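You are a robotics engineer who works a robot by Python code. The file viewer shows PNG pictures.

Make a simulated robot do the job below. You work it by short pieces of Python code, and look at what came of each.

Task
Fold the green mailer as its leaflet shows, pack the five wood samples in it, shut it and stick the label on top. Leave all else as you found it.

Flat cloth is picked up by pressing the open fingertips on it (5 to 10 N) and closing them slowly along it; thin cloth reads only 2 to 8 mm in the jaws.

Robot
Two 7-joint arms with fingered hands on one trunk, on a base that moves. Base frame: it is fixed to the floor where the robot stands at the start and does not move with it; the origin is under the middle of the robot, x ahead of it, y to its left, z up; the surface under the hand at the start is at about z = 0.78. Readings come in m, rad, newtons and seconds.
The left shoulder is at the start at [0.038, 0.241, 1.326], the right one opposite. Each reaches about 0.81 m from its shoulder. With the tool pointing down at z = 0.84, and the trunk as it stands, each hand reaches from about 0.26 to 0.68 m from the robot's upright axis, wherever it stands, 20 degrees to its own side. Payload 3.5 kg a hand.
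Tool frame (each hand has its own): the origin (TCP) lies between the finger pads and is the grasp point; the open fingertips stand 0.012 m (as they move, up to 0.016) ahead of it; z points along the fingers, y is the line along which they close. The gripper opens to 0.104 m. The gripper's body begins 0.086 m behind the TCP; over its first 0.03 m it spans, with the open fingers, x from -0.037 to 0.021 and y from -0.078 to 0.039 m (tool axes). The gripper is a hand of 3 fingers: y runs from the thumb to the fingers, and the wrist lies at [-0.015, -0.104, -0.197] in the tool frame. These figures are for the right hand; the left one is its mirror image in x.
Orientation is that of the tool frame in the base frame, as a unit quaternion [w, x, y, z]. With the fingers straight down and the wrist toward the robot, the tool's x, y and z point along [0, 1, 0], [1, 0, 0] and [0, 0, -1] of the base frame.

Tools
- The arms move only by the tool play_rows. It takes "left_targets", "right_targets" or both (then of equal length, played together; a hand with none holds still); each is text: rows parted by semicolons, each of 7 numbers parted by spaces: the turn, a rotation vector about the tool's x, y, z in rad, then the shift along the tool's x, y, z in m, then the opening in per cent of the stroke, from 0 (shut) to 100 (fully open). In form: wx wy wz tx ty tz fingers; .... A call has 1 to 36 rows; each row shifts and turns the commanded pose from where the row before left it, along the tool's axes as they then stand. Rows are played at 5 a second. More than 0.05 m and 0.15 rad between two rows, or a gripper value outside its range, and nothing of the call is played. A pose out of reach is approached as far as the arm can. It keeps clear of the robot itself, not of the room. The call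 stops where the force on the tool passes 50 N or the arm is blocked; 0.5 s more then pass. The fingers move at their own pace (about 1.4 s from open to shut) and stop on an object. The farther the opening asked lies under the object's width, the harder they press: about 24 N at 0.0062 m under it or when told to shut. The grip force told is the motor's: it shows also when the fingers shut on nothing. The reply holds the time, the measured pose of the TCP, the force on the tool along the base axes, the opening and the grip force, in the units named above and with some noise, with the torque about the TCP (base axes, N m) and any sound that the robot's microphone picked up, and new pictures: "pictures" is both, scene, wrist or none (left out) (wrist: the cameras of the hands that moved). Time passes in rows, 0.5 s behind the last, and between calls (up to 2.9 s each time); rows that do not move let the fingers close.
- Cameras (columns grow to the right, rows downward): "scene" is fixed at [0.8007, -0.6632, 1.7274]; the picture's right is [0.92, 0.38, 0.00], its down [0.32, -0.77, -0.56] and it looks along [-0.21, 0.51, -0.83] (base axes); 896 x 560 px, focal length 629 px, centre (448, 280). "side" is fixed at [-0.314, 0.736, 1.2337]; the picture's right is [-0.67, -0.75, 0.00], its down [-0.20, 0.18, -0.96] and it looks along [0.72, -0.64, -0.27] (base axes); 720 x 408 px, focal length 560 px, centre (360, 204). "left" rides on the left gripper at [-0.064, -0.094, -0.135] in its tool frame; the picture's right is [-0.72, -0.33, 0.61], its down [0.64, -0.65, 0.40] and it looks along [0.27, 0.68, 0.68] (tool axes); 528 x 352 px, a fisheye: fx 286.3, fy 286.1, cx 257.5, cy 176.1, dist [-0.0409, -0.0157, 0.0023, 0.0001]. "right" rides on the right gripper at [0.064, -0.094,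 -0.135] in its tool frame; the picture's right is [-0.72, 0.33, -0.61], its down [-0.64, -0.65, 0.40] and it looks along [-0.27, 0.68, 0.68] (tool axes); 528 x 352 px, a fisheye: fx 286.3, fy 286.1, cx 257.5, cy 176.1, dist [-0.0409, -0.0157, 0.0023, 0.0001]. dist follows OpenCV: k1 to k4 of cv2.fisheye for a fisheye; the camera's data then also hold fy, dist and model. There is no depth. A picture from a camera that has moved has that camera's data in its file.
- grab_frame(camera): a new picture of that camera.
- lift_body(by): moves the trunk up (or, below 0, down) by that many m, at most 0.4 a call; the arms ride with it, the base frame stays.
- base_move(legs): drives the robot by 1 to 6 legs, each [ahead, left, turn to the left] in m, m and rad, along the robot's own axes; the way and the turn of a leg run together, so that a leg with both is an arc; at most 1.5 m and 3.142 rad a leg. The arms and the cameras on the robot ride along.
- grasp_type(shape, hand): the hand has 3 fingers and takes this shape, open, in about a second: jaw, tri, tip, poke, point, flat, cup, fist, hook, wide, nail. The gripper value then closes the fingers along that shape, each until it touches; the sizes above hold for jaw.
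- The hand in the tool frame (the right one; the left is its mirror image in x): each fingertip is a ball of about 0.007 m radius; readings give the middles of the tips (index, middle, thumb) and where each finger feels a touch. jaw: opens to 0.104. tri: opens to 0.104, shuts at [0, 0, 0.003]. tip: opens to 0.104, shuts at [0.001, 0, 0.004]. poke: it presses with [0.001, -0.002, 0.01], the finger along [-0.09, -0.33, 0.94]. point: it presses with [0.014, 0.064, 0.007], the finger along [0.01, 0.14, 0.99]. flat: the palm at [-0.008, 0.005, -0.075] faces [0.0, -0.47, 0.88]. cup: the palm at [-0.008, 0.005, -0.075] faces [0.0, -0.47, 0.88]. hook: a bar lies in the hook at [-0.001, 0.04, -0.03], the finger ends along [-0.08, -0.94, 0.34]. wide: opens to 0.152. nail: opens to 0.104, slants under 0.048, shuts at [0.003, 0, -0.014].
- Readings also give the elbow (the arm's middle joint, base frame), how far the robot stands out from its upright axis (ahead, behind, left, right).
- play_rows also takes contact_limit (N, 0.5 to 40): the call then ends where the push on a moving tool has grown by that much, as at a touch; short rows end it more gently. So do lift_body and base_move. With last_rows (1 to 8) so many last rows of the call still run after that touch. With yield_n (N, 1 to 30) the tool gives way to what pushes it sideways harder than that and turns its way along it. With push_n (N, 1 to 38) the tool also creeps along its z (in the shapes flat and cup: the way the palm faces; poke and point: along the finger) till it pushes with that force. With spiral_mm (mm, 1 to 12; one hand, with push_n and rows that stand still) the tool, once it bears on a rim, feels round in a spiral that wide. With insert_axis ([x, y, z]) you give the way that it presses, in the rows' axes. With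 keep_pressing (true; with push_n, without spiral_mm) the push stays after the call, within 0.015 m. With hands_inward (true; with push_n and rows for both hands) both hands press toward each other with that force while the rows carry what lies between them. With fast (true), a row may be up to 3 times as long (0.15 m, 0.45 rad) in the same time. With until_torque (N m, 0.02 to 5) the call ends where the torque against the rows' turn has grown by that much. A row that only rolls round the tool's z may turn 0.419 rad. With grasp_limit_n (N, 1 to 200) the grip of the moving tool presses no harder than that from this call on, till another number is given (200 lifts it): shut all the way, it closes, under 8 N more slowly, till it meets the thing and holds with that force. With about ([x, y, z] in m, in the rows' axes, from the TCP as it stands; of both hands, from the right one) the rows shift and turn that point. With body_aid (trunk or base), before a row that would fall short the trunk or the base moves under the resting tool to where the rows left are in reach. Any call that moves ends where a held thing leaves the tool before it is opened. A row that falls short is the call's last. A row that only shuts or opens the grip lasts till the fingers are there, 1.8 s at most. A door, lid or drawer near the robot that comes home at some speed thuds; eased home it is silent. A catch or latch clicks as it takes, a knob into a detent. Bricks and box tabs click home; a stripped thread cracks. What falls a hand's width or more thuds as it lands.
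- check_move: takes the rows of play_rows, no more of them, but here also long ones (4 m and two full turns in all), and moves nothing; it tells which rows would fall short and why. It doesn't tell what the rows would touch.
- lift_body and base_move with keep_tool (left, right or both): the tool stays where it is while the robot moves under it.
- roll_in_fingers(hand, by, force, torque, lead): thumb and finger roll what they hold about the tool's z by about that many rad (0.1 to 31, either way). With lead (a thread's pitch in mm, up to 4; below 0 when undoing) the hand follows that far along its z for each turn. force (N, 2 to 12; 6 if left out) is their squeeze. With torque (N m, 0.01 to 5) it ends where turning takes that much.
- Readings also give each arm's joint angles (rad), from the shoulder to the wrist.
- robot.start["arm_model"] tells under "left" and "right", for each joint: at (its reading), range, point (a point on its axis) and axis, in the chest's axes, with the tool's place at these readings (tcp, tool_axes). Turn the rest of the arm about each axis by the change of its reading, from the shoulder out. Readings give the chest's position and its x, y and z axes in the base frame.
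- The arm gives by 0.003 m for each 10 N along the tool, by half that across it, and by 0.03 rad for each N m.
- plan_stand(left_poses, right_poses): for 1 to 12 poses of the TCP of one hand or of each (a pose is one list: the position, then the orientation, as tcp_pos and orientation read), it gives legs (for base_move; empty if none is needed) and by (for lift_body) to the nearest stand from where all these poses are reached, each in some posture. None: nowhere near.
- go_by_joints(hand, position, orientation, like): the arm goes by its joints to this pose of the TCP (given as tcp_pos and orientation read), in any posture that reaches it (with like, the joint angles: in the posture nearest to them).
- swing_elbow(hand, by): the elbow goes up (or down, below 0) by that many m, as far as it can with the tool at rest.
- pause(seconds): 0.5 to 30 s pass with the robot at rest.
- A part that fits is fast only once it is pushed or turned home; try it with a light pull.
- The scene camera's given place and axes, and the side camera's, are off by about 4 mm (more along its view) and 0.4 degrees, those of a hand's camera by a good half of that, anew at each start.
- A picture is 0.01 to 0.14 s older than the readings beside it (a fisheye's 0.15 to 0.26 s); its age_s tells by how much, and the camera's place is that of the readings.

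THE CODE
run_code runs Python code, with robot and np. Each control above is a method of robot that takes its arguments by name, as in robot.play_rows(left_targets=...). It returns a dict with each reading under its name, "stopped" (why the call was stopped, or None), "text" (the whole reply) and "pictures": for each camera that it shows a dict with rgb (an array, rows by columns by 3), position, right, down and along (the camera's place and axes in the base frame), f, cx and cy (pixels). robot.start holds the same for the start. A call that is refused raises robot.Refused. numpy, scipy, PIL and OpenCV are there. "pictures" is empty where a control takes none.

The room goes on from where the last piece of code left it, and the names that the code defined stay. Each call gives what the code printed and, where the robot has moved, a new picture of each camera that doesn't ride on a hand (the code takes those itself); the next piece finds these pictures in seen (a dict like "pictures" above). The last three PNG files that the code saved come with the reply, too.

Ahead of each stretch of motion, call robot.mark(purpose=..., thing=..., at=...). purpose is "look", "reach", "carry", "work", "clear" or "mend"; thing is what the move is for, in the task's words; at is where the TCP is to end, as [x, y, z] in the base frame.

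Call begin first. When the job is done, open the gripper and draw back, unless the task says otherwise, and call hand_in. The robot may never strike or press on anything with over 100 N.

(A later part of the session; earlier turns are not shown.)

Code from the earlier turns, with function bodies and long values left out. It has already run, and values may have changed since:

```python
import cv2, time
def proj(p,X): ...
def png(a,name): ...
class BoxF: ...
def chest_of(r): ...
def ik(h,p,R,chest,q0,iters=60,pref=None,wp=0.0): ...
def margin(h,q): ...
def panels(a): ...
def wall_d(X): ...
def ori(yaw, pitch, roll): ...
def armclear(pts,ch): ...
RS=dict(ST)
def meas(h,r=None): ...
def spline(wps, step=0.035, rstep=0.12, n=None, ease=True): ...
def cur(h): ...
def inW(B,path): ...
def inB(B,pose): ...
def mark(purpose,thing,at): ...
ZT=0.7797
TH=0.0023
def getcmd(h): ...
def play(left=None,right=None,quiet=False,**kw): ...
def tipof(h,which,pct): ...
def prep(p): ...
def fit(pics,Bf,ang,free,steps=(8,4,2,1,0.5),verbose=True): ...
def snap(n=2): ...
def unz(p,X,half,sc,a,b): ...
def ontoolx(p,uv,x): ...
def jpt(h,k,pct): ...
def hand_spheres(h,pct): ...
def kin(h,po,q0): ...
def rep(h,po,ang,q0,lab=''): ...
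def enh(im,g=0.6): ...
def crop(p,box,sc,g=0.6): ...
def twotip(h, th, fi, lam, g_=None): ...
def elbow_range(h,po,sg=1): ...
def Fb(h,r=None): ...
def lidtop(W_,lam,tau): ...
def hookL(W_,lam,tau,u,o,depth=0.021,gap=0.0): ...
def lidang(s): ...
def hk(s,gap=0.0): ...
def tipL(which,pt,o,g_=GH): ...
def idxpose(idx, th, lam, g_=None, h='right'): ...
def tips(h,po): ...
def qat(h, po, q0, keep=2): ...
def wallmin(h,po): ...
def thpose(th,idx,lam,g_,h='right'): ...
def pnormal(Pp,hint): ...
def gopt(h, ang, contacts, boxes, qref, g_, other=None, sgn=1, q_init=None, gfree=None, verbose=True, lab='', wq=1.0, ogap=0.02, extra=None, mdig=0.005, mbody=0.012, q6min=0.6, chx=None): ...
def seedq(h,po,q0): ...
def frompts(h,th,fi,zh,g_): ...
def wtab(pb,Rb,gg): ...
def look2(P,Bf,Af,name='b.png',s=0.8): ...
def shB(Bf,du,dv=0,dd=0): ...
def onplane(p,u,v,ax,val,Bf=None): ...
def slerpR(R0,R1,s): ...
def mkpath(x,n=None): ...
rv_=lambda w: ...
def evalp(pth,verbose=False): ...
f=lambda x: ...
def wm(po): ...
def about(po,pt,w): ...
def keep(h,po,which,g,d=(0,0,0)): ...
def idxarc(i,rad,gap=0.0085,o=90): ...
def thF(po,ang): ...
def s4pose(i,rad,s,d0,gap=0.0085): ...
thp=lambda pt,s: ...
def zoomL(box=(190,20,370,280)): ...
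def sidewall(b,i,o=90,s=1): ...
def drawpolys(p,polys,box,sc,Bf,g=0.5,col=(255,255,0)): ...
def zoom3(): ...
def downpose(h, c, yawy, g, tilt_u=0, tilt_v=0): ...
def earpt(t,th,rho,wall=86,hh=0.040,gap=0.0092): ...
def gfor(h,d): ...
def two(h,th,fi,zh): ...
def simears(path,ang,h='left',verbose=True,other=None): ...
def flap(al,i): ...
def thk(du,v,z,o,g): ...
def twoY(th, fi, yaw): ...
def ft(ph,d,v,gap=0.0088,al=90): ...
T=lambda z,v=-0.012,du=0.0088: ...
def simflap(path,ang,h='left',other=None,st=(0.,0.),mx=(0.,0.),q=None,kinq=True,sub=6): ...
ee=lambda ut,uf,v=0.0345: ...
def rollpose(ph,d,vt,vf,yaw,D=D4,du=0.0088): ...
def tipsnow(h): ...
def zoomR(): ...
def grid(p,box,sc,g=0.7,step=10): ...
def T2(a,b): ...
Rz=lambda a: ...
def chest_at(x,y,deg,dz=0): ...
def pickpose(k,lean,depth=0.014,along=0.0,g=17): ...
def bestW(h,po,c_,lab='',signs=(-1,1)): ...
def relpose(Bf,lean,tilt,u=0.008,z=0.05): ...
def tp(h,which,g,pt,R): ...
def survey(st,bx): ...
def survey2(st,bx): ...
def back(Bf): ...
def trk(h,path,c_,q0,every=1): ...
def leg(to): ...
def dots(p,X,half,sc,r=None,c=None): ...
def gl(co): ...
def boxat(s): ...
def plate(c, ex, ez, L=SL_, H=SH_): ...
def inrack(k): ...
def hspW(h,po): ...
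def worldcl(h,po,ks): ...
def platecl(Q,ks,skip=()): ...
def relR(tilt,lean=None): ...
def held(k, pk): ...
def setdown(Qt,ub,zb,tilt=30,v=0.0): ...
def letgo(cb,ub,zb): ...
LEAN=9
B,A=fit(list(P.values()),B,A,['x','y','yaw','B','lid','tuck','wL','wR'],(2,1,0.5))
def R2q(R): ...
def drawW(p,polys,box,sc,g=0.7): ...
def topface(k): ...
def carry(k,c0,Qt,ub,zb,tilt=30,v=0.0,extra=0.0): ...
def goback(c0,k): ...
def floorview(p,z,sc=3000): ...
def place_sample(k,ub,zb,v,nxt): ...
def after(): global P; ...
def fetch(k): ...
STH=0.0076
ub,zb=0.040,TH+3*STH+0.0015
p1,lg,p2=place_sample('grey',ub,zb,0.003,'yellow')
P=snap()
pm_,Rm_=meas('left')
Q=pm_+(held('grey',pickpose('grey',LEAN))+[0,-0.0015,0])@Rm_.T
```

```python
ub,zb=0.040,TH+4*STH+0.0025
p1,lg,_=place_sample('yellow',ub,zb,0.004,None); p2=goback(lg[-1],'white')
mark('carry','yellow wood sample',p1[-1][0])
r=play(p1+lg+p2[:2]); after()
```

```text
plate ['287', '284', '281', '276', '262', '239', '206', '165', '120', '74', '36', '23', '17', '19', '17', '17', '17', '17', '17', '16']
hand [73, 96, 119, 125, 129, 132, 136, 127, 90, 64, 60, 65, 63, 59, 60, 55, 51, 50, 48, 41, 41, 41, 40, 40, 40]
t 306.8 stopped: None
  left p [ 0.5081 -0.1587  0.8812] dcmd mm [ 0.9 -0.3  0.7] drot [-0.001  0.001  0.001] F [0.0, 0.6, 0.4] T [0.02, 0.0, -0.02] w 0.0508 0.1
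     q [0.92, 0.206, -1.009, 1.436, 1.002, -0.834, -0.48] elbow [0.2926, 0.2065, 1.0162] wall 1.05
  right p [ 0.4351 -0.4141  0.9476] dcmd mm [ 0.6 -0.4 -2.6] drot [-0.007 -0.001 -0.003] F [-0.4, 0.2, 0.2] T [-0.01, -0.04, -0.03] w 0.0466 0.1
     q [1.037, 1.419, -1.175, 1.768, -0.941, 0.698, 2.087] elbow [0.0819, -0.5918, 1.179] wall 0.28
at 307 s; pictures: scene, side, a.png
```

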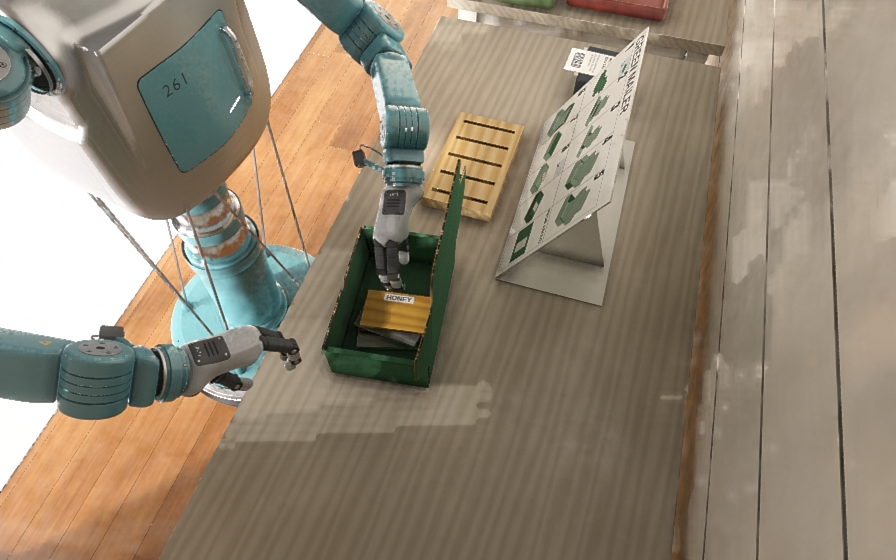

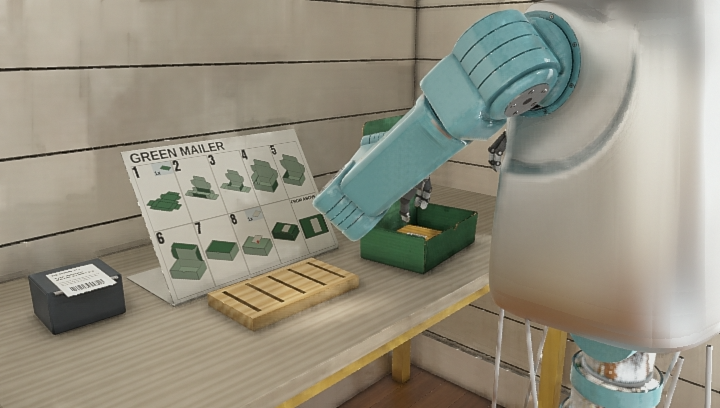

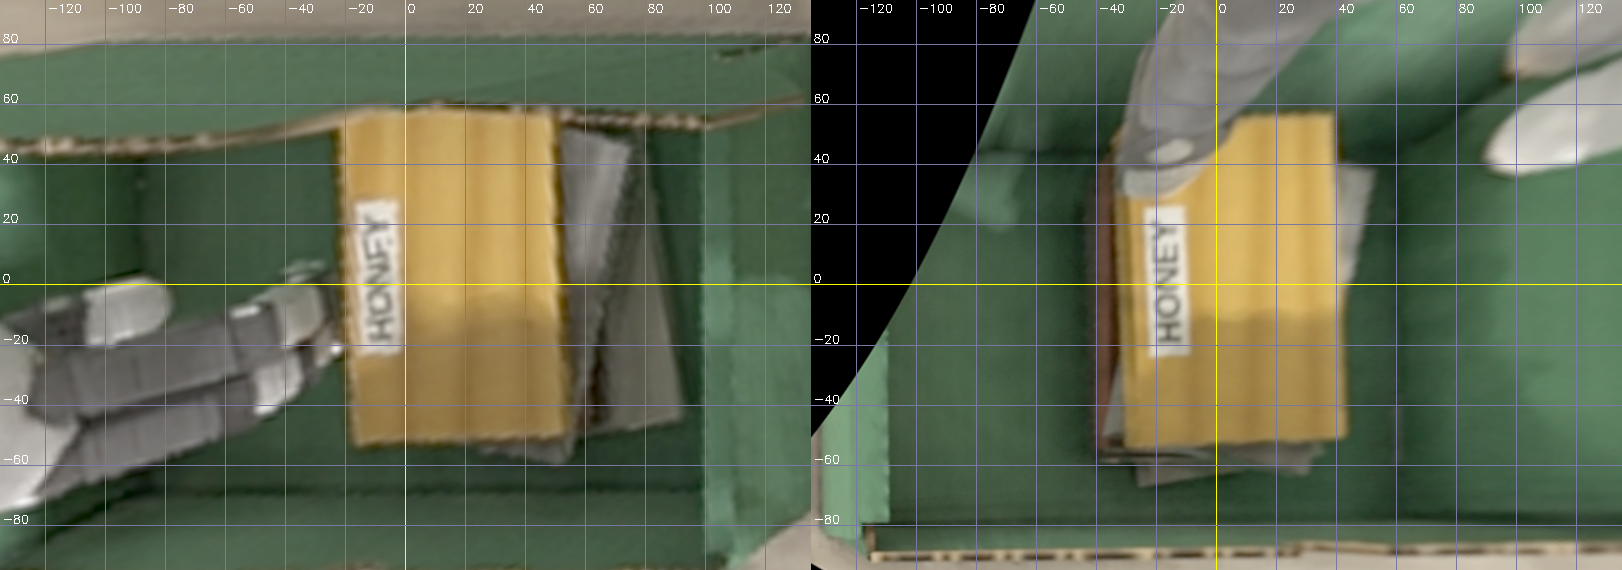

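```python
getcmd('left'); getcmd('right'); ch=chest_of(RS)
B,A=fit(list(P.values()),B,A,['x','y','yaw','B','lid','tuck','wL','wR'],(2,1,0.5))
pn=panels(A); print(pn['tuck'].round(4)); print(pn['wR'].round(4))
pol=[pn[k] for k in('lid','tuck','wL','wR','B')]
png(drawpolys(P['right'],pol,(150,0,420,220),6,B,0.8),'a.png')
png(drawpolys(P['side'],pol,(330,95,490,235),9,B,0.8),'b.png')
png(drawpolys(P['scene'],pol,(400,145,490,400),5,B,0.8),'c.png')
```

```text
fit [ 0.5096 -0.1838] 11.4 shift mm 0.0 0.0 {'B': 90.5, 'wR': 6.0, 'F': 84, 'eFR': 92, 'eBR': 91, 'oR': 90, 'iR': 180, 'lid': -4.8, 'tuck': 5.0, 'wL': 3.5, 'eBL': 90, 'eFL': 90, 'oL': 90, 'iL': 180} cost 13484
[[-0.108   0.0898  0.2307]
 [ 0.108   0.0898  0.2307]
 [ 0.108   0.0891  0.2867]
 [ 0.095   0.0889  0.3007]
 [-0.095   0.0889  0.3007]
 [-0.108   0.0891  0.2867]]
[[0.113  0.0785 0.0791]
 [0.1299 0.0771 0.0833]
 [0.1468 0.0763 0.0974]
 [0.1647 0.0761 0.1204]
 [0.1786 0.0766 0.1465]
 [0.1786 0.0808 0.2023]
 [0.113  0.0893 0.2237]]
at 307 s; pictures: scene, side, a.png, b.png, c.png
```

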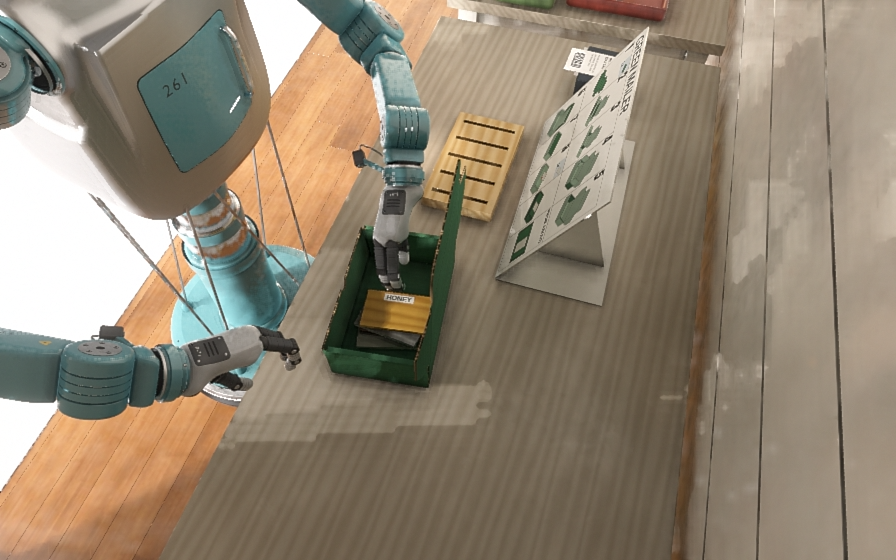

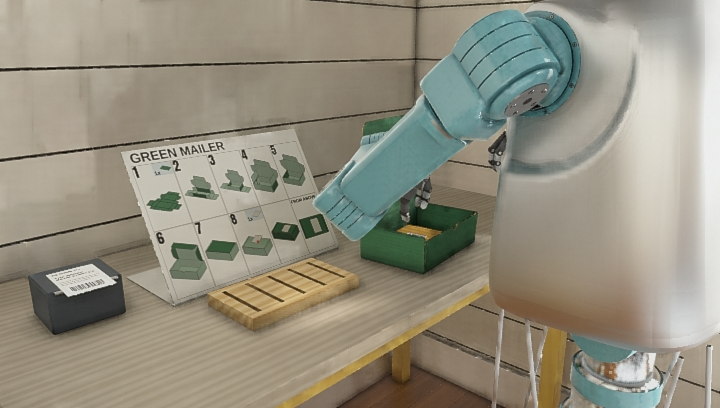

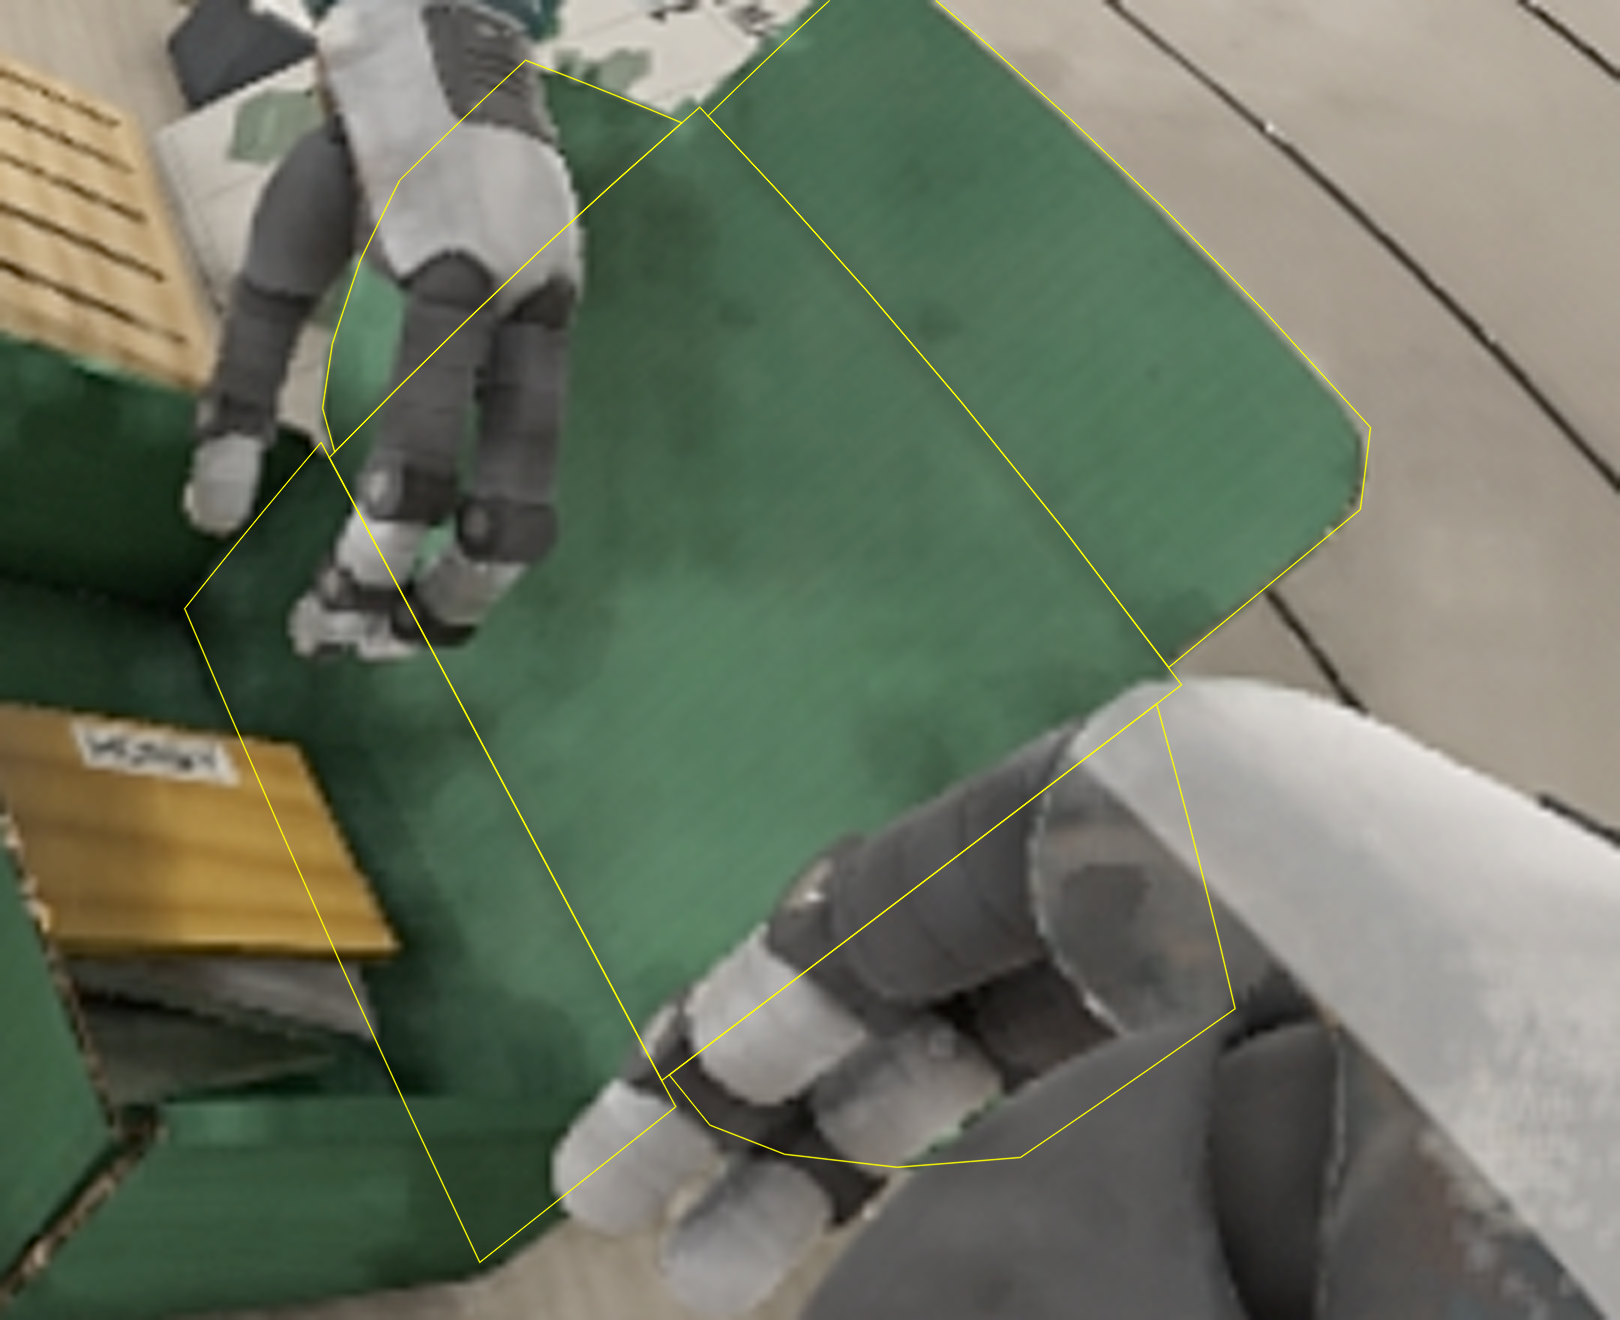

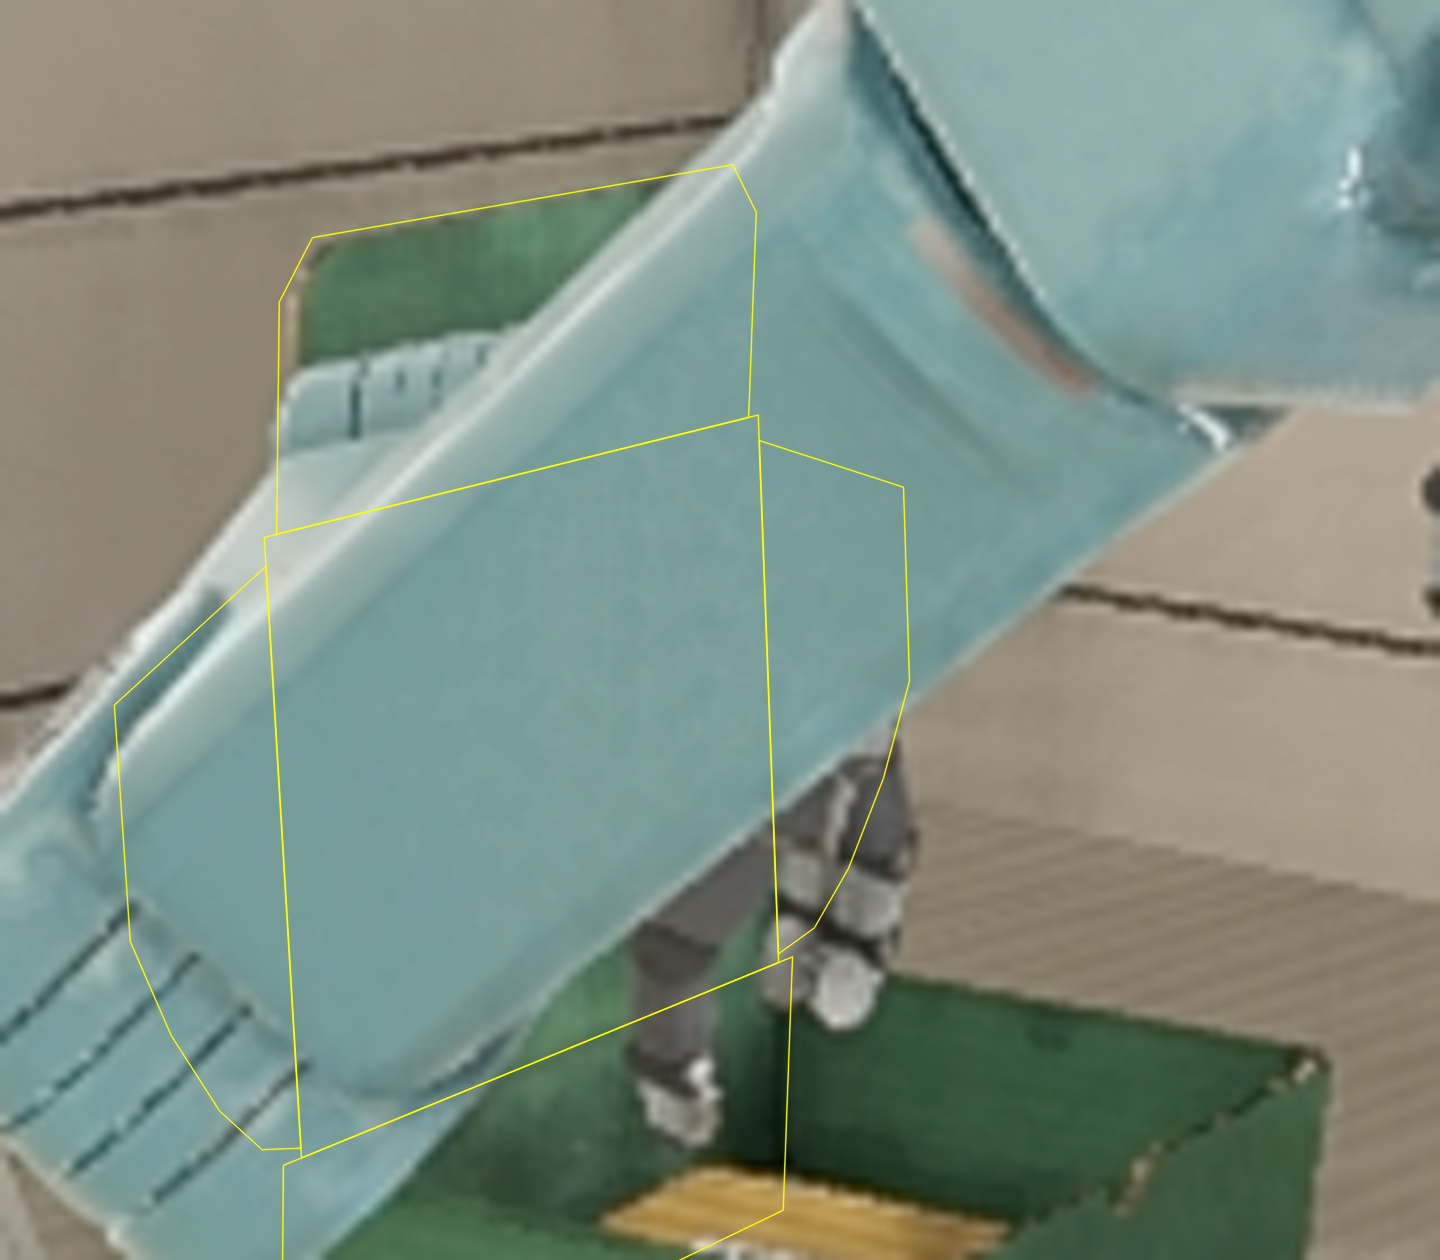

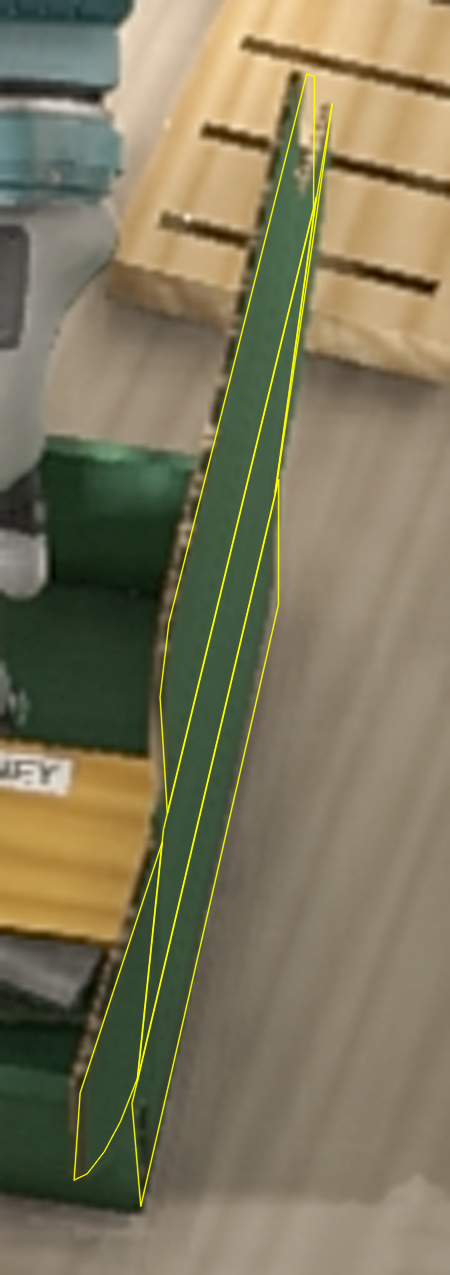

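```python
_prep0=prep if 'mask' not in (prep.__doc__ or '') else _prep0
def prep(p):
    "mask"
    G,Wt=_prep0(p)
    Q=B.W(np.array([[u,v,z] for u in(-0.03,0.03,0.08) for v in(-0.068,0,0.064) for z in(0.002,0.042)])); uv=proj(p,Q); uv=uv[uv[:,0]>-900]
    if len(uv)>3:
        M=np.zeros(G.shape,np.uint8); cv2.fillPoly(M,[cv2.convexHull(uv.astype(np.int32))],1); Wt[(M>0)&(G<0.9)]=0
    return G,Wt
B=BoxF(0.5096,-0.1838,11.8,ZT); A.update(B=88.5,lid=-0.8,tuck=1,wL=2.5)
B,A=fit(list(P.values()),B,A,['x','y','yaw','B','lid','tuck','wL','wR'],(1,0.5)); print(panels(A)['tuck'].round(4))
LT=0.069
def hinge(Af):  # lid hinge (v,z), tuck hinge (v,z)
    Lp=panels(Af)['lid']; return Lp[0][1:],Lp[2][1:]
H0=hinge(A)[0]; print(hinge(A))
def tuckpt(lam,t,a,off=0.0):  # lam: the lid's lean from the vertical toward the robot
    l,tt=np.radians(lam),np.radians(lam+t); p=H0+0.1545*np.array([-np.sin(l),np.cos(l)])+a*np.array([-np.sin(tt),np.cos(tt)])+off*np.array([np.cos(tt),np.sin(tt)])
    return p
q0=np.array(RS['right_joint angles'])
for yaw,roll in [(0,0),(-20,-15),(-35,-20),(-35,0),(-45,-20)]:
    w=[inB(B,cur('right')),tp('right','idx',70,[0.13,0.0,0.30],ori((yaw-50)/2,45,roll/2)),tp('right','idx',100,[0.03,0.11,0.325],ori(yaw,22,roll)),
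       tp('right','idx',100,[0.03,0.04,0.25],ori(yaw,22,roll)),tp('right','idx',100,[0.03,0.04,0.21],ori(yaw,40,roll)),tp('right','idx',80,[0.12,0.0,0.25],ori(-30,45,0)),
       tp('right','idx',65,[0.19,0.095,0.165],ori(-30,45,0)),tp('right','idx',65,[0.115,0.025,0.18],ori(-30,45,0)),tp('right','idx',65,[0.118,-0.03,0.12],ori(-30,50,0)),tp('right','idx',65,[0.04,-0.09,0.16],ori(-30,65,0)),tp('right','idx',65,[0.04,-0.075,0.10],ori(-30,65,0))]
    q=q0.copy(); print(yaw,roll)
    for i in range(1,len(w)):
        mx=0
        for po in inW(B,spline(w[i-1:i+1],ease=False)):
            q2,e,pts=ik('right',po[0],po[1],ch,q,40); mx=max(mx,np.abs(q2-q).max()); q=q2
        print('   ',i,q.round(2),'e %.3f step %.2f m %.2f body %.2f wall %.2f'%(e,mx,margin('right',q).min(),armclear(pts,ch),wall_d(pts[3])),pts[3].round(2))
```

```text
fit [ 0.5098 -0.1837] 11.8 shift mm 0.0 0.25 {'B': 89.0, 'wR': 6.0, 'F': 84, 'eFR': 92, 'eBR': 91, 'oR': 90, 'iR': 180, 'lid': 0.4, 'tuck': -5, 'wL': 1.5, 'eBL': 90, 'eFL': 90, 'oL': 90, 'iL': 180} cost 2892
[[-0.108   0.0818  0.2311]
 [ 0.108   0.0818  0.2311]
 [ 0.108   0.0872  0.2869]
 [ 0.095   0.0886  0.3008]
 [-0.095   0.0886  0.3008]
 [-0.108   0.0872  0.2869]]
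(array([0.0803, 0.0766]), array([0.0818, 0.2311]))
0 0
    1 [ 0.7   1.34 -0.82  1.95 -0.32  0.15  1.6 ] e 0.000 step 0.18 m 0.56 body 0.28 wall 0.28 [ 0.09 -0.59  1.15]
    2 [ 0.43  0.31 -0.5   1.76 -1.04 -0.29  1.4 ] e 0.000 step 0.25 m 0.72 body 0.11 wall 0.48 [ 0.15 -0.38  0.94]
    3 [ 0.04 -0.14  0.    1.8  -1.31  0.31  1.23] e 0.000 step 0.31 m 0.26 body -0.01 wall 0.62 [ 0.05 -0.25  0.91]
    4 [ 0.24  0.59 -0.66  1.99 -0.73 -0.54  1.25] e 0.000 step 0.50 m 0.52 body 0.11 wall 0.42 [ 0.08 -0.45  0.96]
    5 [ 0.53  1.2  -0.71  1.8  -0.32  0.32  1.44] e 0.000 step 0.21 m 0.72 body 0.28 wall 0.29 [ 0.1  -0.57  1.1 ]
    6 [ 0.87  0.76 -0.83  0.92 -0.45  0.77  1.35] e 0.000 step 0.24 m 0.88 body 0.24 wall 0.36 [ 0.2  -0.5   1.06]
    7 [ 0.56  1.   -0.75  1.58 -0.38  0.39  1.36] e 0.000 step 0.27 m 0.93 body 0.27 wall 0.32 [ 0.12 -0.54  1.06]
    8 [ 0.32  1.05 -0.66  1.64 -0.35  0.39  1.24] e 0.000 step 0.08 m 0.87 body 0.27 wall 0.32 [ 0.08 -0.55  1.06]
    9 [ 1.42  1.38 -1.91  2.24 -0.08 -0.18  1.29] e 0.000 step 0.49 m 0.28 body 0.19 wall 0.28 [ 0.1  -0.59  1.18]
    10 [ 0.99  1.25 -1.59  2.05 -0.42 -0.14  1.51] e 0.000 step 0.23 m 0.46 body 0.20 wall 0.29 [ 0.12 -0.58  1.13]
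-20 -15
    1 [ 0.9   1.24 -0.93  1.65 -0.36  0.6   1.53] e 0.000 step 0.13 m 0.86 body 0.30 wall 0.29 [ 0.12 -0.58  1.14]
    2 [ 0.69  0.58 -0.61  1.45 -0.36  0.37  0.94] e 0.000 step 0.17 m 0.98 body 0.20 wall 0.40 [ 0.19 -0.46  1.01]
    3 [ 0.37  0.58 -0.45  1.54 -0.35  0.49  0.77] e 0.000 step 0.11 m 0.97 body 0.18 wall 0.41 [ 0.12 -0.45  0.97]
    4 [ 0.52  0.86 -0.77  1.71 -0.38  0.18  1.05] e 0.000 step 0.14 m 0.81 body 0.23 wall 0.35 [ 0.13 -0.52  1.03]
    5 [ 0.59  1.22 -0.8   1.79 -0.2   0.31  1.34] e 0.000 step 0.10 m 0.72 body 0.28 wall 0.29 [ 0.1  -0.58  1.11]
    6 [ 0.91  0.78 -0.93  0.92 -0.34  0.76  1.3 ] e 0.000 step 0.24 m 0.88 body 0.25 wall 0.35 [ 0.2  -0.5   1.06]
    7 [ 0.6   1.03 -0.83  1.58 -0.26  0.37  1.26] e 0.000 step 0.27 m 0.93 body 0.27 wall 0.32 [ 0.12 -0.55  1.07]
    8 [ 0.37  1.08 -0.74  1.64 -0.22  0.38  1.14] e 0.000 step 0.08 m 0.87 body 0.27 wall 0.31 [ 0.09 -0.56  1.06]
    9 [ 1.33  1.38 -1.82  2.24  0.01 -0.18  1.18] e 0.000 step 0.43 m 0.28 body 0.19 wall 0.28 [ 0.1  -0.59  1.18]
    10 [ 0.94  1.25 -1.52  2.05 -0.3  -0.13  1.38] e 0.000 step 0.21 m 0.46 body 0.20 wall 0.29 [ 0.11 -0.58  1.13]
-35 -20
    1 [ 1.    1.13 -0.94  1.44 -0.42  0.88  1.51] e 0.000 step 0.15 m 1.07 body 0.30 wall 0.30 [ 0.15 -0.57  1.13]
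    2 [ 0.97  0.54 -0.77  0.99 -0.36  0.89  0.98] e 0.000 step 0.16 m 0.94 body 0.21 wall 0.41 [ 0.25 -0.44  1.05]
    3 [ 0.69  0.63 -0.69  1.17 -0.3   0.91  0.82] e 0.000 step 0.10 m 1.03 body 0.21 wall 0.39 [ 0.19 -0.47  1.01]
    4 [ 0.79  0.81 -0.9   1.33 -0.45  0.7   1.1 ] e 0.000 step 0.10 m 1.18 body 0.24 wall 0.35 [ 0.18 -0.51  1.05]
    5 [ 0.58  1.21 -0.78  1.79 -0.22  0.31  1.36] e 0.000 step 0.14 m 0.72 body 0.28 wall 0.29 [ 0.1  -0.58  1.11]
    6 [ 0.9   0.78 -0.91  0.92 -0.37  0.76  1.31] e 0.000 step 0.24 m 0.88 body 0.25 wall 0.35 [ 0.2  -0.5   1.06]
    7 [ 0.59  1.02 -0.81  1.58 -0.29  0.38  1.29] e 0.000 step 0.27 m 0.93 body 0.27 wall 0.32 [ 0.12 -0.55  1.07]
    8 [ 0.36  1.08 -0.72  1.64 -0.25  0.38  1.16] e 0.000 step 0.08 m 0.87 body 0.27 wall 0.31 [ 0.08 -0.56  1.06]
    9 [ 1.35  1.38 -1.84  2.24 -0.01 -0.18  1.2 ] e 0.000 step 0.45 m 0.28 body 0.19 wall 0.28 [ 0.1  -0.59  1.18]
    10 [ 0.95  1.25 -1.54  2.05 -0.33 -0.13  1.41] e 0.000 step 0.22 m 0.46 body 0.20 wall 0.29 [ 0.11 -0.58  1.13]
-35 0
    1 [ 0.93  1.21 -0.94  1.59 -0.36  0.69  1.6 ] e 0.000 step 0.14 m 0.93 body 0.30 wall 0.29 [ 0.13 -0.57  1.14]
    2 [ 0.76  0.58 -0.7   1.33 -0.25  0.52  1.12] e 0.000 step 0.15 m 0.98 body 0.20 wall 0.40 [ 0.21 -0.46  1.02]
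    3 [ 0.46  0.61 -0.57  1.43 -0.22  0.62  0.95] e 0.000 step 0.10 m 1.01 body 0.19 wall 0.40 [ 0.14 -0.46  0.98]
    4 [ 0.59  0.85 -0.83  1.6  -0.31  0.35  1.2 ] e 0.000 step 0.11 m 0.91 body 0.23 wall 0.35 [ 0.14 -0.52  1.03]
    5 [ 0.58  1.22 -0.78  1.79 -0.22  0.31  1.36] e 0.000 step 0.09 m 0.72 body 0.28 wall 0.29 [ 0.1  -0.58  1.11]
    6 [ 0.9   0.78 -0.91  0.92 -0.36  0.76  1.31] e 0.000 step 0.24 m 0.88 body 0.25 wall 0.35 [ 0.2  -0.5   1.06]
    7 [ 0.59  1.02 -0.82  1.58 -0.28  0.37  1.28] e 0.000 step 0.27 m 0.93 body 0.27 wall 0.32 [ 0.12 -0.55  1.07]
    8 [ 0.36  1.08 -0.72  1.64 -0.24  0.38  1.16] e 0.000 step 0.08 m 0.87 body 0.27 wall 0.31 [ 0.08 -0.56  1.06]
    9 [ 1.35  1.38 -1.84  2.24 -0.   -0.18  1.2 ] e 0.000 step 0.44 m 0.28 body 0.19 wall 0.28 [ 0.1  -0.59  1.18]
    10 [ 0.95  1.25 -1.54  2.05 -0.32 -0.13  1.41] e 0.000 step 0.22 m 0.46 body 0.20 wall 0.29 [ 0.11 -0.58  1.13]
-45 -20
    1 [ 1.05  1.06 -0.95  1.31 -0.45  1.04  1.5 ] e 0.000 step 0.16 m 0.97 body 0.29 wall 0.30 [ 0.17 -0.55  1.13]
    2 [ 1.19  0.36 -0.84  0.47 -0.38  1.31  0.97] e 0.000 step 0.30 m 0.43 body 0.19 wall 0.45 [ 0.3  -0.4   1.09]
    3 [ 0.87  0.54 -0.79  0.85 -0.34  1.22  0.87] e 0.000 step 0.19 m 0.79 body 0.20 wall 0.41 [ 0.23 -0.44  1.03]
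    4 [ 0.92  0.69 -0.95  1.04 -0.49  1.03  1.1 ] e 0.000 step 0.08 m 0.98 body 0.23 wall 0.37 [ 0.22 -0.48  1.05]
    5 [ 0.57  1.21 -0.77  1.79 -0.24  0.31  1.37] e 0.000 step 0.20 m 0.72 body 0.28 wall 0.29 [ 0.1  -0.57  1.11]
    6 [ 0.9   0.78 -0.9   0.92 -0.38  0.76  1.32] e 0.000 step 0.24 m 0.88 body 0.24 wall 0.36 [ 0.2  -0.5   1.06]
    7 [ 0.59  1.02 -0.8   1.58 -0.3   0.38  1.3 ] e 0.000 step 0.27 m 0.93 body 0.27 wall 0.32 [ 0.12 -0.55  1.06]
    8 [ 0.35  1.07 -0.71  1.64 -0.26  0.38  1.17] e 0.000 step 0.08 m 0.87 body 0.27 wall 0.31 [ 0.08 -0.55  1.06]
    9 [ 1.36  1.38 -1.85  2.24 -0.02 -0.18  1.22] e 0.000 step 0.46 m 0.28 body 0.19 wall 0.28 [ 0.1  -0.59  1.18]
    10 [ 0.96  1.25 -1.55  2.05 -0.34 -0.14  1.43] e 0.000 step 0.22 m 0.46 body 0.20 wall 0.29 [ 0.12 -0.58  1.13]
at 307 s; pictures: none, as the robot has not moved
```

```python
def dense(h,g):
    G=lambda k:jpt(h,k,g); C=[];r=[]
    for Pp,Dd,T in [(G('iP'),G('iD'),G('idx')),(G('mP'),G('mD'),G('mid'))]:
        for a,b,ra,rb,n in[(Pp,Dd,0.0095,0.0085,28),(Dd,T,0.0085,0.007,20)]:
            for s in np.linspace(0,1,n): C.append(a+(b-a)*s); r.append(ra+(rb-ra)*s)
    C=np.array(C)*([-1,1,1] if h=='left' else 1); return C,np.array(r)
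def simtuck(path,mu=0.8,kl=0.0015,kt=0.001,lam0=-1.5,t0=0,dv=0,dz=0,sub=60,verbose=True):
    D=np.pi/180; kl/=D; kt/=D; x=np.array([lam0,t0])*D; rest=x.copy(); kc=3000.; ft={'e':0.,'f':0.}; out=[]
    C0,r=dense('right',path[0][2]); prevC=(path[0][0]+C0@path[0][1].T)[:,1:]+[dv,dz]
    for a,b in zip(path[:-1],path[1:]):
        Ca=(a[0]+C0@a[1].T)[:,1:]+[dv,dz]; Cb=(b[0]+C0@b[1].T)[:,1:]+[dv,dz]; info=''
        for s in range(1,sub+1):
            C=Ca+(Cb-Ca)*s/sub; dC=C-prevC; prevC=C; x0=x.copy(); f0=dict(ft)
            for it in range(25):
                l,tt=x[0],x[0]+x[1]; Hh=H0+0.1545*np.array([-np.sin(l),np.cos(l)]); e=np.array([-np.sin(tt),np.cos(tt)]); tip=Hh+(LT-0.001)*e
                Q=np.array([-kl*(x[0]-rest[0])+0.031*(np.sin(l)-np.sin(rest[0])),-kt*(x[1]-rest[1])]); K=np.diag([kl,kt]); info=''
                d=np.linalg.norm(C-tip,axis=1)-r-0.001; i=d.argmin(); cs=[('e',i,d[i],tip,(tip-C[i])/np.linalg.norm(tip-C[i]))]
                al=(C-Hh)@e; nn=np.array([e[1],-e[0]]); d2=np.where((al>0)&(al<LT-0.003),(C-Hh)@nn-r-0.001,9); j=d2.argmin(); cs.append(('f',j,d2[j],Hh+al[j]*e,-nn))
                for k,i,dd,pt,n in cs:
                    if dd>=0: ft[k]=0.; continue
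                    J=np.array([[-(pt-H0)[1],-(pt-Hh)[1]],[(pt-H0)[0],(pt-Hh)[0]]]); T=np.array([-n[1],n[0]]); Fn=-kc*dd
                    tr=f0[k]-kc*T@(J@(x-x0)-dC[i]); Ft=np.clip(tr,-mu*Fn,mu*Fn); ft[k]=Ft
                    Q+=J.T@(Fn*n+Ft*T); K=K+kc*np.outer(J.T@n,J.T@n)+kc*(1 if abs(tr)<mu*Fn else 0.05)*np.outer(J.T@T,J.T@T); info+=' %s%d Fn %.2f mu %.2f'%(k,i,Fn,Ft/Fn)
                dx=np.linalg.solve(K+np.diag([0.3,0.03]),Q); x=x+np.clip(dx,-0.01,0.01)
                if np.abs(dx).max()<1e-6: break
        out.append(x/D)
        if verbose: print('  ',(x/D).round(1),info)
    return np.array(out)
YW,RO=-30,-12; UT=0.03
def tuckpath(ov=0.022,p0=20):
    R_=ori(YW,p0,RO); C0,r=dense('right',100); X=C0@R_.T; ti=tipof('right','idx',100)@R_.T
    vc=ti[1]-ov; m=np.abs(X[:,1]-vc)<r; zc=(X[m,2]-np.sqrt(r[m]**2-(X[m,1]-vc)**2)).min()
    po=lambda e,R=R_:(np.array([UT-ti[0],e[0]-vc,e[1]-zc]),R,100)
    e0=np.array([0.086,0.2995]); path=[po(e0+[0.008,0.010]),po(e0),po(e0+[-0.007,-0.004])]
    for lam,t in[(-3,27),(-4,40),(-5,53),(-5,66),(-4,78)]: path.append(po(tuckpt(lam,t,LT)))
    for lam,t,p in[(-3,90,p0+2),(-2,102,p0+7),(-1,114,p0+13),(-1,126,p0+19)]:
        c=tuckpt(lam,t,LT-ov,0.0082); path.append(tp('right','idx',100,[UT,c[0],c[1]],ori(YW,p,RO)))
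    return path
pt_=tuckpath()
for po in pt_: print(po[0].round(3),np.array(tips('right',po))[:,1:].round(3).tolist())
simtuck(pt_)
for kw in [dict(mu=0.5),dict(mu=0.65),dict(dz=0.003),dict(dz=-0.003),dict(dv=-0.004,dz=0.003),dict(t0=-5,lam0=0),dict(kt=0.002),dict(kl=0.0008)]:
    o=simtuck(pt_,verbose=False,**kw); print(kw,o[[1,3,5,7,9,10]].round().tolist())
```

```text
[0.057 0.115 0.241] [[0.116, 0.32], [0.127, 0.323], [0.088, 0.169]]
[0.057 0.107 0.231] [[0.108, 0.31], [0.119, 0.313], [0.08, 0.159]]
[0.057 0.1   0.227] [[0.101, 0.306], [0.112, 0.309], [0.073, 0.155]]
[0.057 0.081 0.226] [[0.082, 0.305], [0.093, 0.307], [0.054, 0.154]]
[0.057 0.071 0.218] [[0.072, 0.297], [0.083, 0.3], [0.044, 0.146]]
[0.057 0.063 0.209] [[0.064, 0.288], [0.075, 0.29], [0.036, 0.137]]
[0.057 0.054 0.196] [[0.055, 0.275], [0.066, 0.277], [0.027, 0.124]]
[0.057 0.046 0.182] [[0.047, 0.26], [0.058, 0.263], [0.018, 0.11]]
[0.058 0.038 0.163] [[0.042, 0.242], [0.053, 0.244], [0.009, 0.093]]
[0.061 0.029 0.154] [[0.038, 0.231], [0.049, 0.233], [-0.006, 0.088]]
[0.065 0.02  0.147] [[0.036, 0.22], [0.048, 0.222], [-0.02, 0.086]]
[0.069 0.017 0.141] [[0.04, 0.211], [0.051, 0.212], [-0.028, 0.086]]
   [-3.   5.2]  e16 Fn 1.27 mu -0.29
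   [-7.  24.4]  e16 Fn 1.27 mu -0.24
   [-0.5 29.6]  e2 Fn 1.22 mu -0.09
   [-0.8 40.9]  e2 Fn 1.25 mu -0.04
   [-1.4 53. ]  e2 Fn 1.28 mu 0.02
   [-0.9 65.3]  e2 Fn 1.31 mu 0.08
   [ 0.4 76.6]  e2 Fn 1.35 mu 0.15
   [ 1.7 90.2]  e2 Fn 1.40 mu 0.22
   [ 3.6 98. ]  f47 Fn 4.92 mu -0.01
   [  5.5 126.3]  f95 Fn 6.68 mu -0.59
   [ -1.7 130.9]  f95 Fn 3.44 mu -0.54
{'mu': 0.5} [[-7.0, 24.0], [1.0, 39.0], [1.0, 64.0], [16.0, 68.0], [32.0, 3.0], [32.0, 2.0]]
{'mu': 0.65} [[-7.0, 25.0], [-0.0, 41.0], [-0.0, 65.0], [3.0, 90.0], [-2.0, 117.0], [-1.0, 132.0]]
{'dz': 0.003} [[-2.0, 0.0], [-7.0, 22.0], [-13.0, 60.0], [-14.0, 93.0], [-12.0, 111.0], [-12.0, 120.0]]
{'dz': -0.003} [[-9.0, 34.0], [-1.0, 46.0], [-1.0, 68.0], [3.0, 92.0], [-1.0, 121.0], [1.0, 138.0]]
{'dv': -0.004, 'dz': 0.003} [[-2.0, 0.0], [-7.0, 22.0], [-13.0, 61.0], [-14.0, 93.0], [-12.0, 110.0], [-13.0, 119.0]]
{'t0': -5, 'lam0': 0} [[2.0, -11.0], [24.0, -41.0], [37.0, -65.0], [50.0, -90.0], [55.0, -97.0], [56.0, -103.0]]
{'kt': 0.002} [[-7.0, 23.0], [-3.0, 39.0], [-4.0, 65.0], [-3.0, 92.0], [1.0, 116.0], [2.0, 135.0]]
{'kl': 0.0008} [[-7.0, 24.0], [-0.0, 41.0], [-0.0, 65.0], [3.0, 90.0], [6.0, 129.0], [0.0, 134.0]]
at 307 s; pictures: none, as the robot has not moved
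```

```python
YW,RO=-28,-18; UT=0.03
def under(R_,ov):
    C0,r=dense('right',100); X=C0@R_.T; ti=tipof('right','idx',100)@R_.T
    vc=ti[1]-ov; m=np.abs(X[:,1]-vc)<r; zz=X[m,2]-np.sqrt(r[m]**2-(X[m,1]-vc)**2); return np.array([ti[0],vc,zz.min()]),np.where(m)[0][zz.argmin()]
for p in (27,35,45,50):
    R_=ori(YW,p,RO); print(p,[(round(under(R_,ov)[0][2]*1e3-under(R_,0)[0][2]*1e3,1),int(under(R_,ov)[1])) for ov in(-0.015,-0.01,-0.005,0,0.005,0.01,0.015,0.02,0.025,0.03,0.035)])
def tuckpath(ov=0.012,pA=50,pB=29,drag=0.048):
    RA=ori(YW,pA,RO); ct=RA.T@under(RA,ov)[0]
    po=lambda e,p:(np.array([UT,e[0],e[1]])-ori(YW,p,RO)@ct,ori(YW,p,RO),100)
    e0=np.array([0.086,0.2995]); rad=np.linalg.norm(e0-H0); arc=lambda d:np.array([e0[0]-d,H0[1]+np.sqrt(rad**2-(e0[0]-d-H0[0])**2)])
    path=[po(e0+[0.006,0.016],pA),po(e0+[0.004,0.002],pA),po(arc(0.012),pA),po(arc(0.03),pA),po(arc(drag),pA)]
    for lam,t,p in[(5,24,pA-7),(1,39,pA-15),(-2,53,pB),(-4,66,pB),(-4,78,pB)]: path.append(po(tuckpt(lam,t,LT),p))
    for lam,t,p in[(-3,90,pB),(-2,102,pB+3),(-1,114,pB+8),(-1,126,pB+14)]:
        c=tuckpt(lam,t,LT-ov,0.0082); path.append(tp('right','idx',100,[UT,c[0],c[1]],ori(YW,p,RO)))
    return path
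pt_=tuckpath()
for po in pt_: print(po[0].round(3),np.array(tips('right',po))[:,1:].round(3).tolist())
simtuck(pt_)
for kw in [dict(mu=0.5),dict(mu=0.65),dict(mu=1.1),dict(dz=0.003),dict(dz=-0.003),dict(dv=-0.004,dz=0.003),dict(t0=-2,lam0=-1),dict(t0=-4,lam0=0),dict(kt=0.002),dict(kl=0.001)]:
    o=simtuck(pt_,verbose=False,sub=30,**kw); print(kw,o[[3,4,5,7,9,11,12]].round().tolist())
```

```text
27 [(np.float64(5.0), 95), (np.float64(3.8), 95), (np.float64(2.1), 47), (np.float64(0.0), 47), (np.float64(-0.1), 41), (np.float64(-0.2), 35), (np.float64(-0.3), 27), (np.float64(-0.7), 21), (np.float64(-1.2), 15), (np.float64(-1.6), 8), (np.float64(-2.0), 2)]
35 [(np.float64(4.1), 95), (np.float64(3.3), 95), (np.float64(2.1), 47), (np.float64(0.0), 47), (np.float64(0.6), 42), (np.float64(1.2), 36), (np.float64(1.8), 30), (np.float64(2.3), 22), (np.float64(2.7), 16), (np.float64(3.1), 10), (np.float64(3.5), 4)]
45 [(np.float64(3.1), 95), (np.float64(2.5), 95), (np.float64(2.1), 47), (np.float64(0.0), 47), (np.float64(1.2), 43), (np.float64(2.8), 37), (np.float64(4.4), 31), (np.float64(5.9), 23), (np.float64(7.3), 17), (np.float64(8.8), 11), (np.float64(10.2), 4)]
50 [(np.float64(2.5), 95), (np.float64(2.1), 95), (np.float64(2.1), 47), (np.float64(0.0), 47), (np.float64(1.5), 44), (np.float64(3.6), 37), (np.float64(5.7), 31), (np.float64(7.7), 23), (np.float64(9.7), 17), (np.float64(11.7), 10), (np.float64(13.7), 4)]
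[0.08  0.074 0.259] [[0.104, 0.318], [0.116, 0.32], [0.025, 0.218]]
[0.08  0.072 0.245] [[0.102, 0.304], [0.114, 0.306], [0.023, 0.204]]
[0.08  0.056 0.243] [[0.086, 0.302], [0.098, 0.304], [0.007, 0.202]]
[0.08  0.038 0.241] [[0.068, 0.301], [0.08, 0.303], [-0.011, 0.201]]
[0.08  0.02  0.239] [[0.05, 0.298], [0.062, 0.3], [-0.029, 0.198]]
[0.077 0.022 0.23 ] [[0.045, 0.295], [0.057, 0.297], [-0.023, 0.181]]
[0.073 0.03  0.219] [[0.044, 0.289], [0.056, 0.292], [-0.009, 0.162]]
[0.07  0.035 0.207] [[0.043, 0.281], [0.054, 0.284], [0.002, 0.145]]
[0.07  0.033 0.196] [[0.041, 0.269], [0.052, 0.273], [-0.0, 0.133]]
[0.07  0.028 0.183] [[0.035, 0.256], [0.046, 0.26], [-0.006, 0.12]]
[0.069 0.024 0.169] [[0.032, 0.242], [0.043, 0.246], [-0.009, 0.106]]
[0.071 0.017 0.157] [[0.028, 0.229], [0.039, 0.233], [-0.019, 0.097]]
[0.074 0.011 0.147] [[0.027, 0.216], [0.039, 0.219], [-0.03, 0.092]]
[0.077 0.009 0.14 ] [[0.032, 0.205], [0.043, 0.208], [-0.036, 0.091]]
   [-1.5  0. ] 
   [-2.2 11.2]  e37 Fn 1.14 mu 0.43
   [ 2.2 12.1]  e37 Fn 0.99 mu 0.51
   [ 6.7 12.9]  e37 Fn 0.85 mu 0.59
   [ 4.8 24.6]  e36 Fn 1.01 mu 0.52
   [ 0.8 39.7]  e35 Fn 1.14 mu 0.40
   [-1.9 53.5]  e34 Fn 1.25 mu 0.22
   [-3.8 66.5]  e34 Fn 1.29 mu 0.26
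   [-3.8 78.6]  e34 Fn 1.32 mu 0.32
   [-3.3 90.2]  e34 Fn 0.85 mu 0.63 f38 Fn 0.53 mu 0.01
   [ -1.6 101. ]  f47 Fn 1.80 mu 0.18
   [  0.  115.4]  f95 Fn 2.72 mu -0.17
   [  1.2 133.3]  f95 Fn 3.29 mu -0.59
{'mu': 0.5} [[7.0, 4.0], [-0.0, 26.0], [-3.0, 39.0], [-9.0, 65.0], [-10.0, 91.0], [-7.0, 114.0], [-7.0, 126.0]]
{'mu': 0.65} [[7.0, 13.0], [5.0, 25.0], [1.0, 39.0], [-3.0, 66.0], [-3.0, 90.0], [0.0, 116.0], [2.0, 134.0]]
{'mu': 1.1} [[7.0, 13.0], [5.0, 25.0], [1.0, 39.0], [-3.0, 66.0], [-3.0, 90.0], [0.0, 116.0], [2.0, 134.0]]
{'dz': 0.003} [[5.0, 14.0], [3.0, 24.0], [-0.0, 38.0], [-5.0, 65.0], [-5.0, 89.0], [-3.0, 111.0], [-2.0, 126.0]]
{'dz': -0.003} [[9.0, 11.0], [6.0, 25.0], [2.0, 41.0], [-2.0, 68.0], [-1.0, 90.0], [4.0, 122.0], [3.0, 139.0]]
{'dv': -0.004, 'dz': 0.003} [[6.0, 14.0], [4.0, 23.0], [1.0, 37.0], [-4.0, 64.0], [-4.0, 88.0], [-1.0, 110.0], [-1.0, 125.0]]
{'t0': -2, 'lam0': -1} [[14.0, -13.0], [20.0, -25.0], [25.0, -39.0], [36.0, -64.0], [47.0, -86.0], [55.0, -100.0], [56.0, -108.0]]
{'t0': -4, 'lam0': 0} [[15.0, -14.0], [20.0, -25.0], [24.0, -40.0], [36.0, -64.0], [48.0, -86.0], [55.0, -101.0], [55.0, -108.0]]
{'kt': 0.002} [[7.0, 10.0], [5.0, 23.0], [1.0, 39.0], [-3.0, 66.0], [-3.0, 90.0], [0.0, 114.0], [1.0, 132.0]]
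{'kl': 0.001} [[7.0, 12.0], [5.0, 24.0], [1.0, 39.0], [-3.0, 66.0], [-3.0, 90.0], [0.0, 116.0], [2.0, 134.0]]
at 307 s; pictures: none, as the robot has not moved
```

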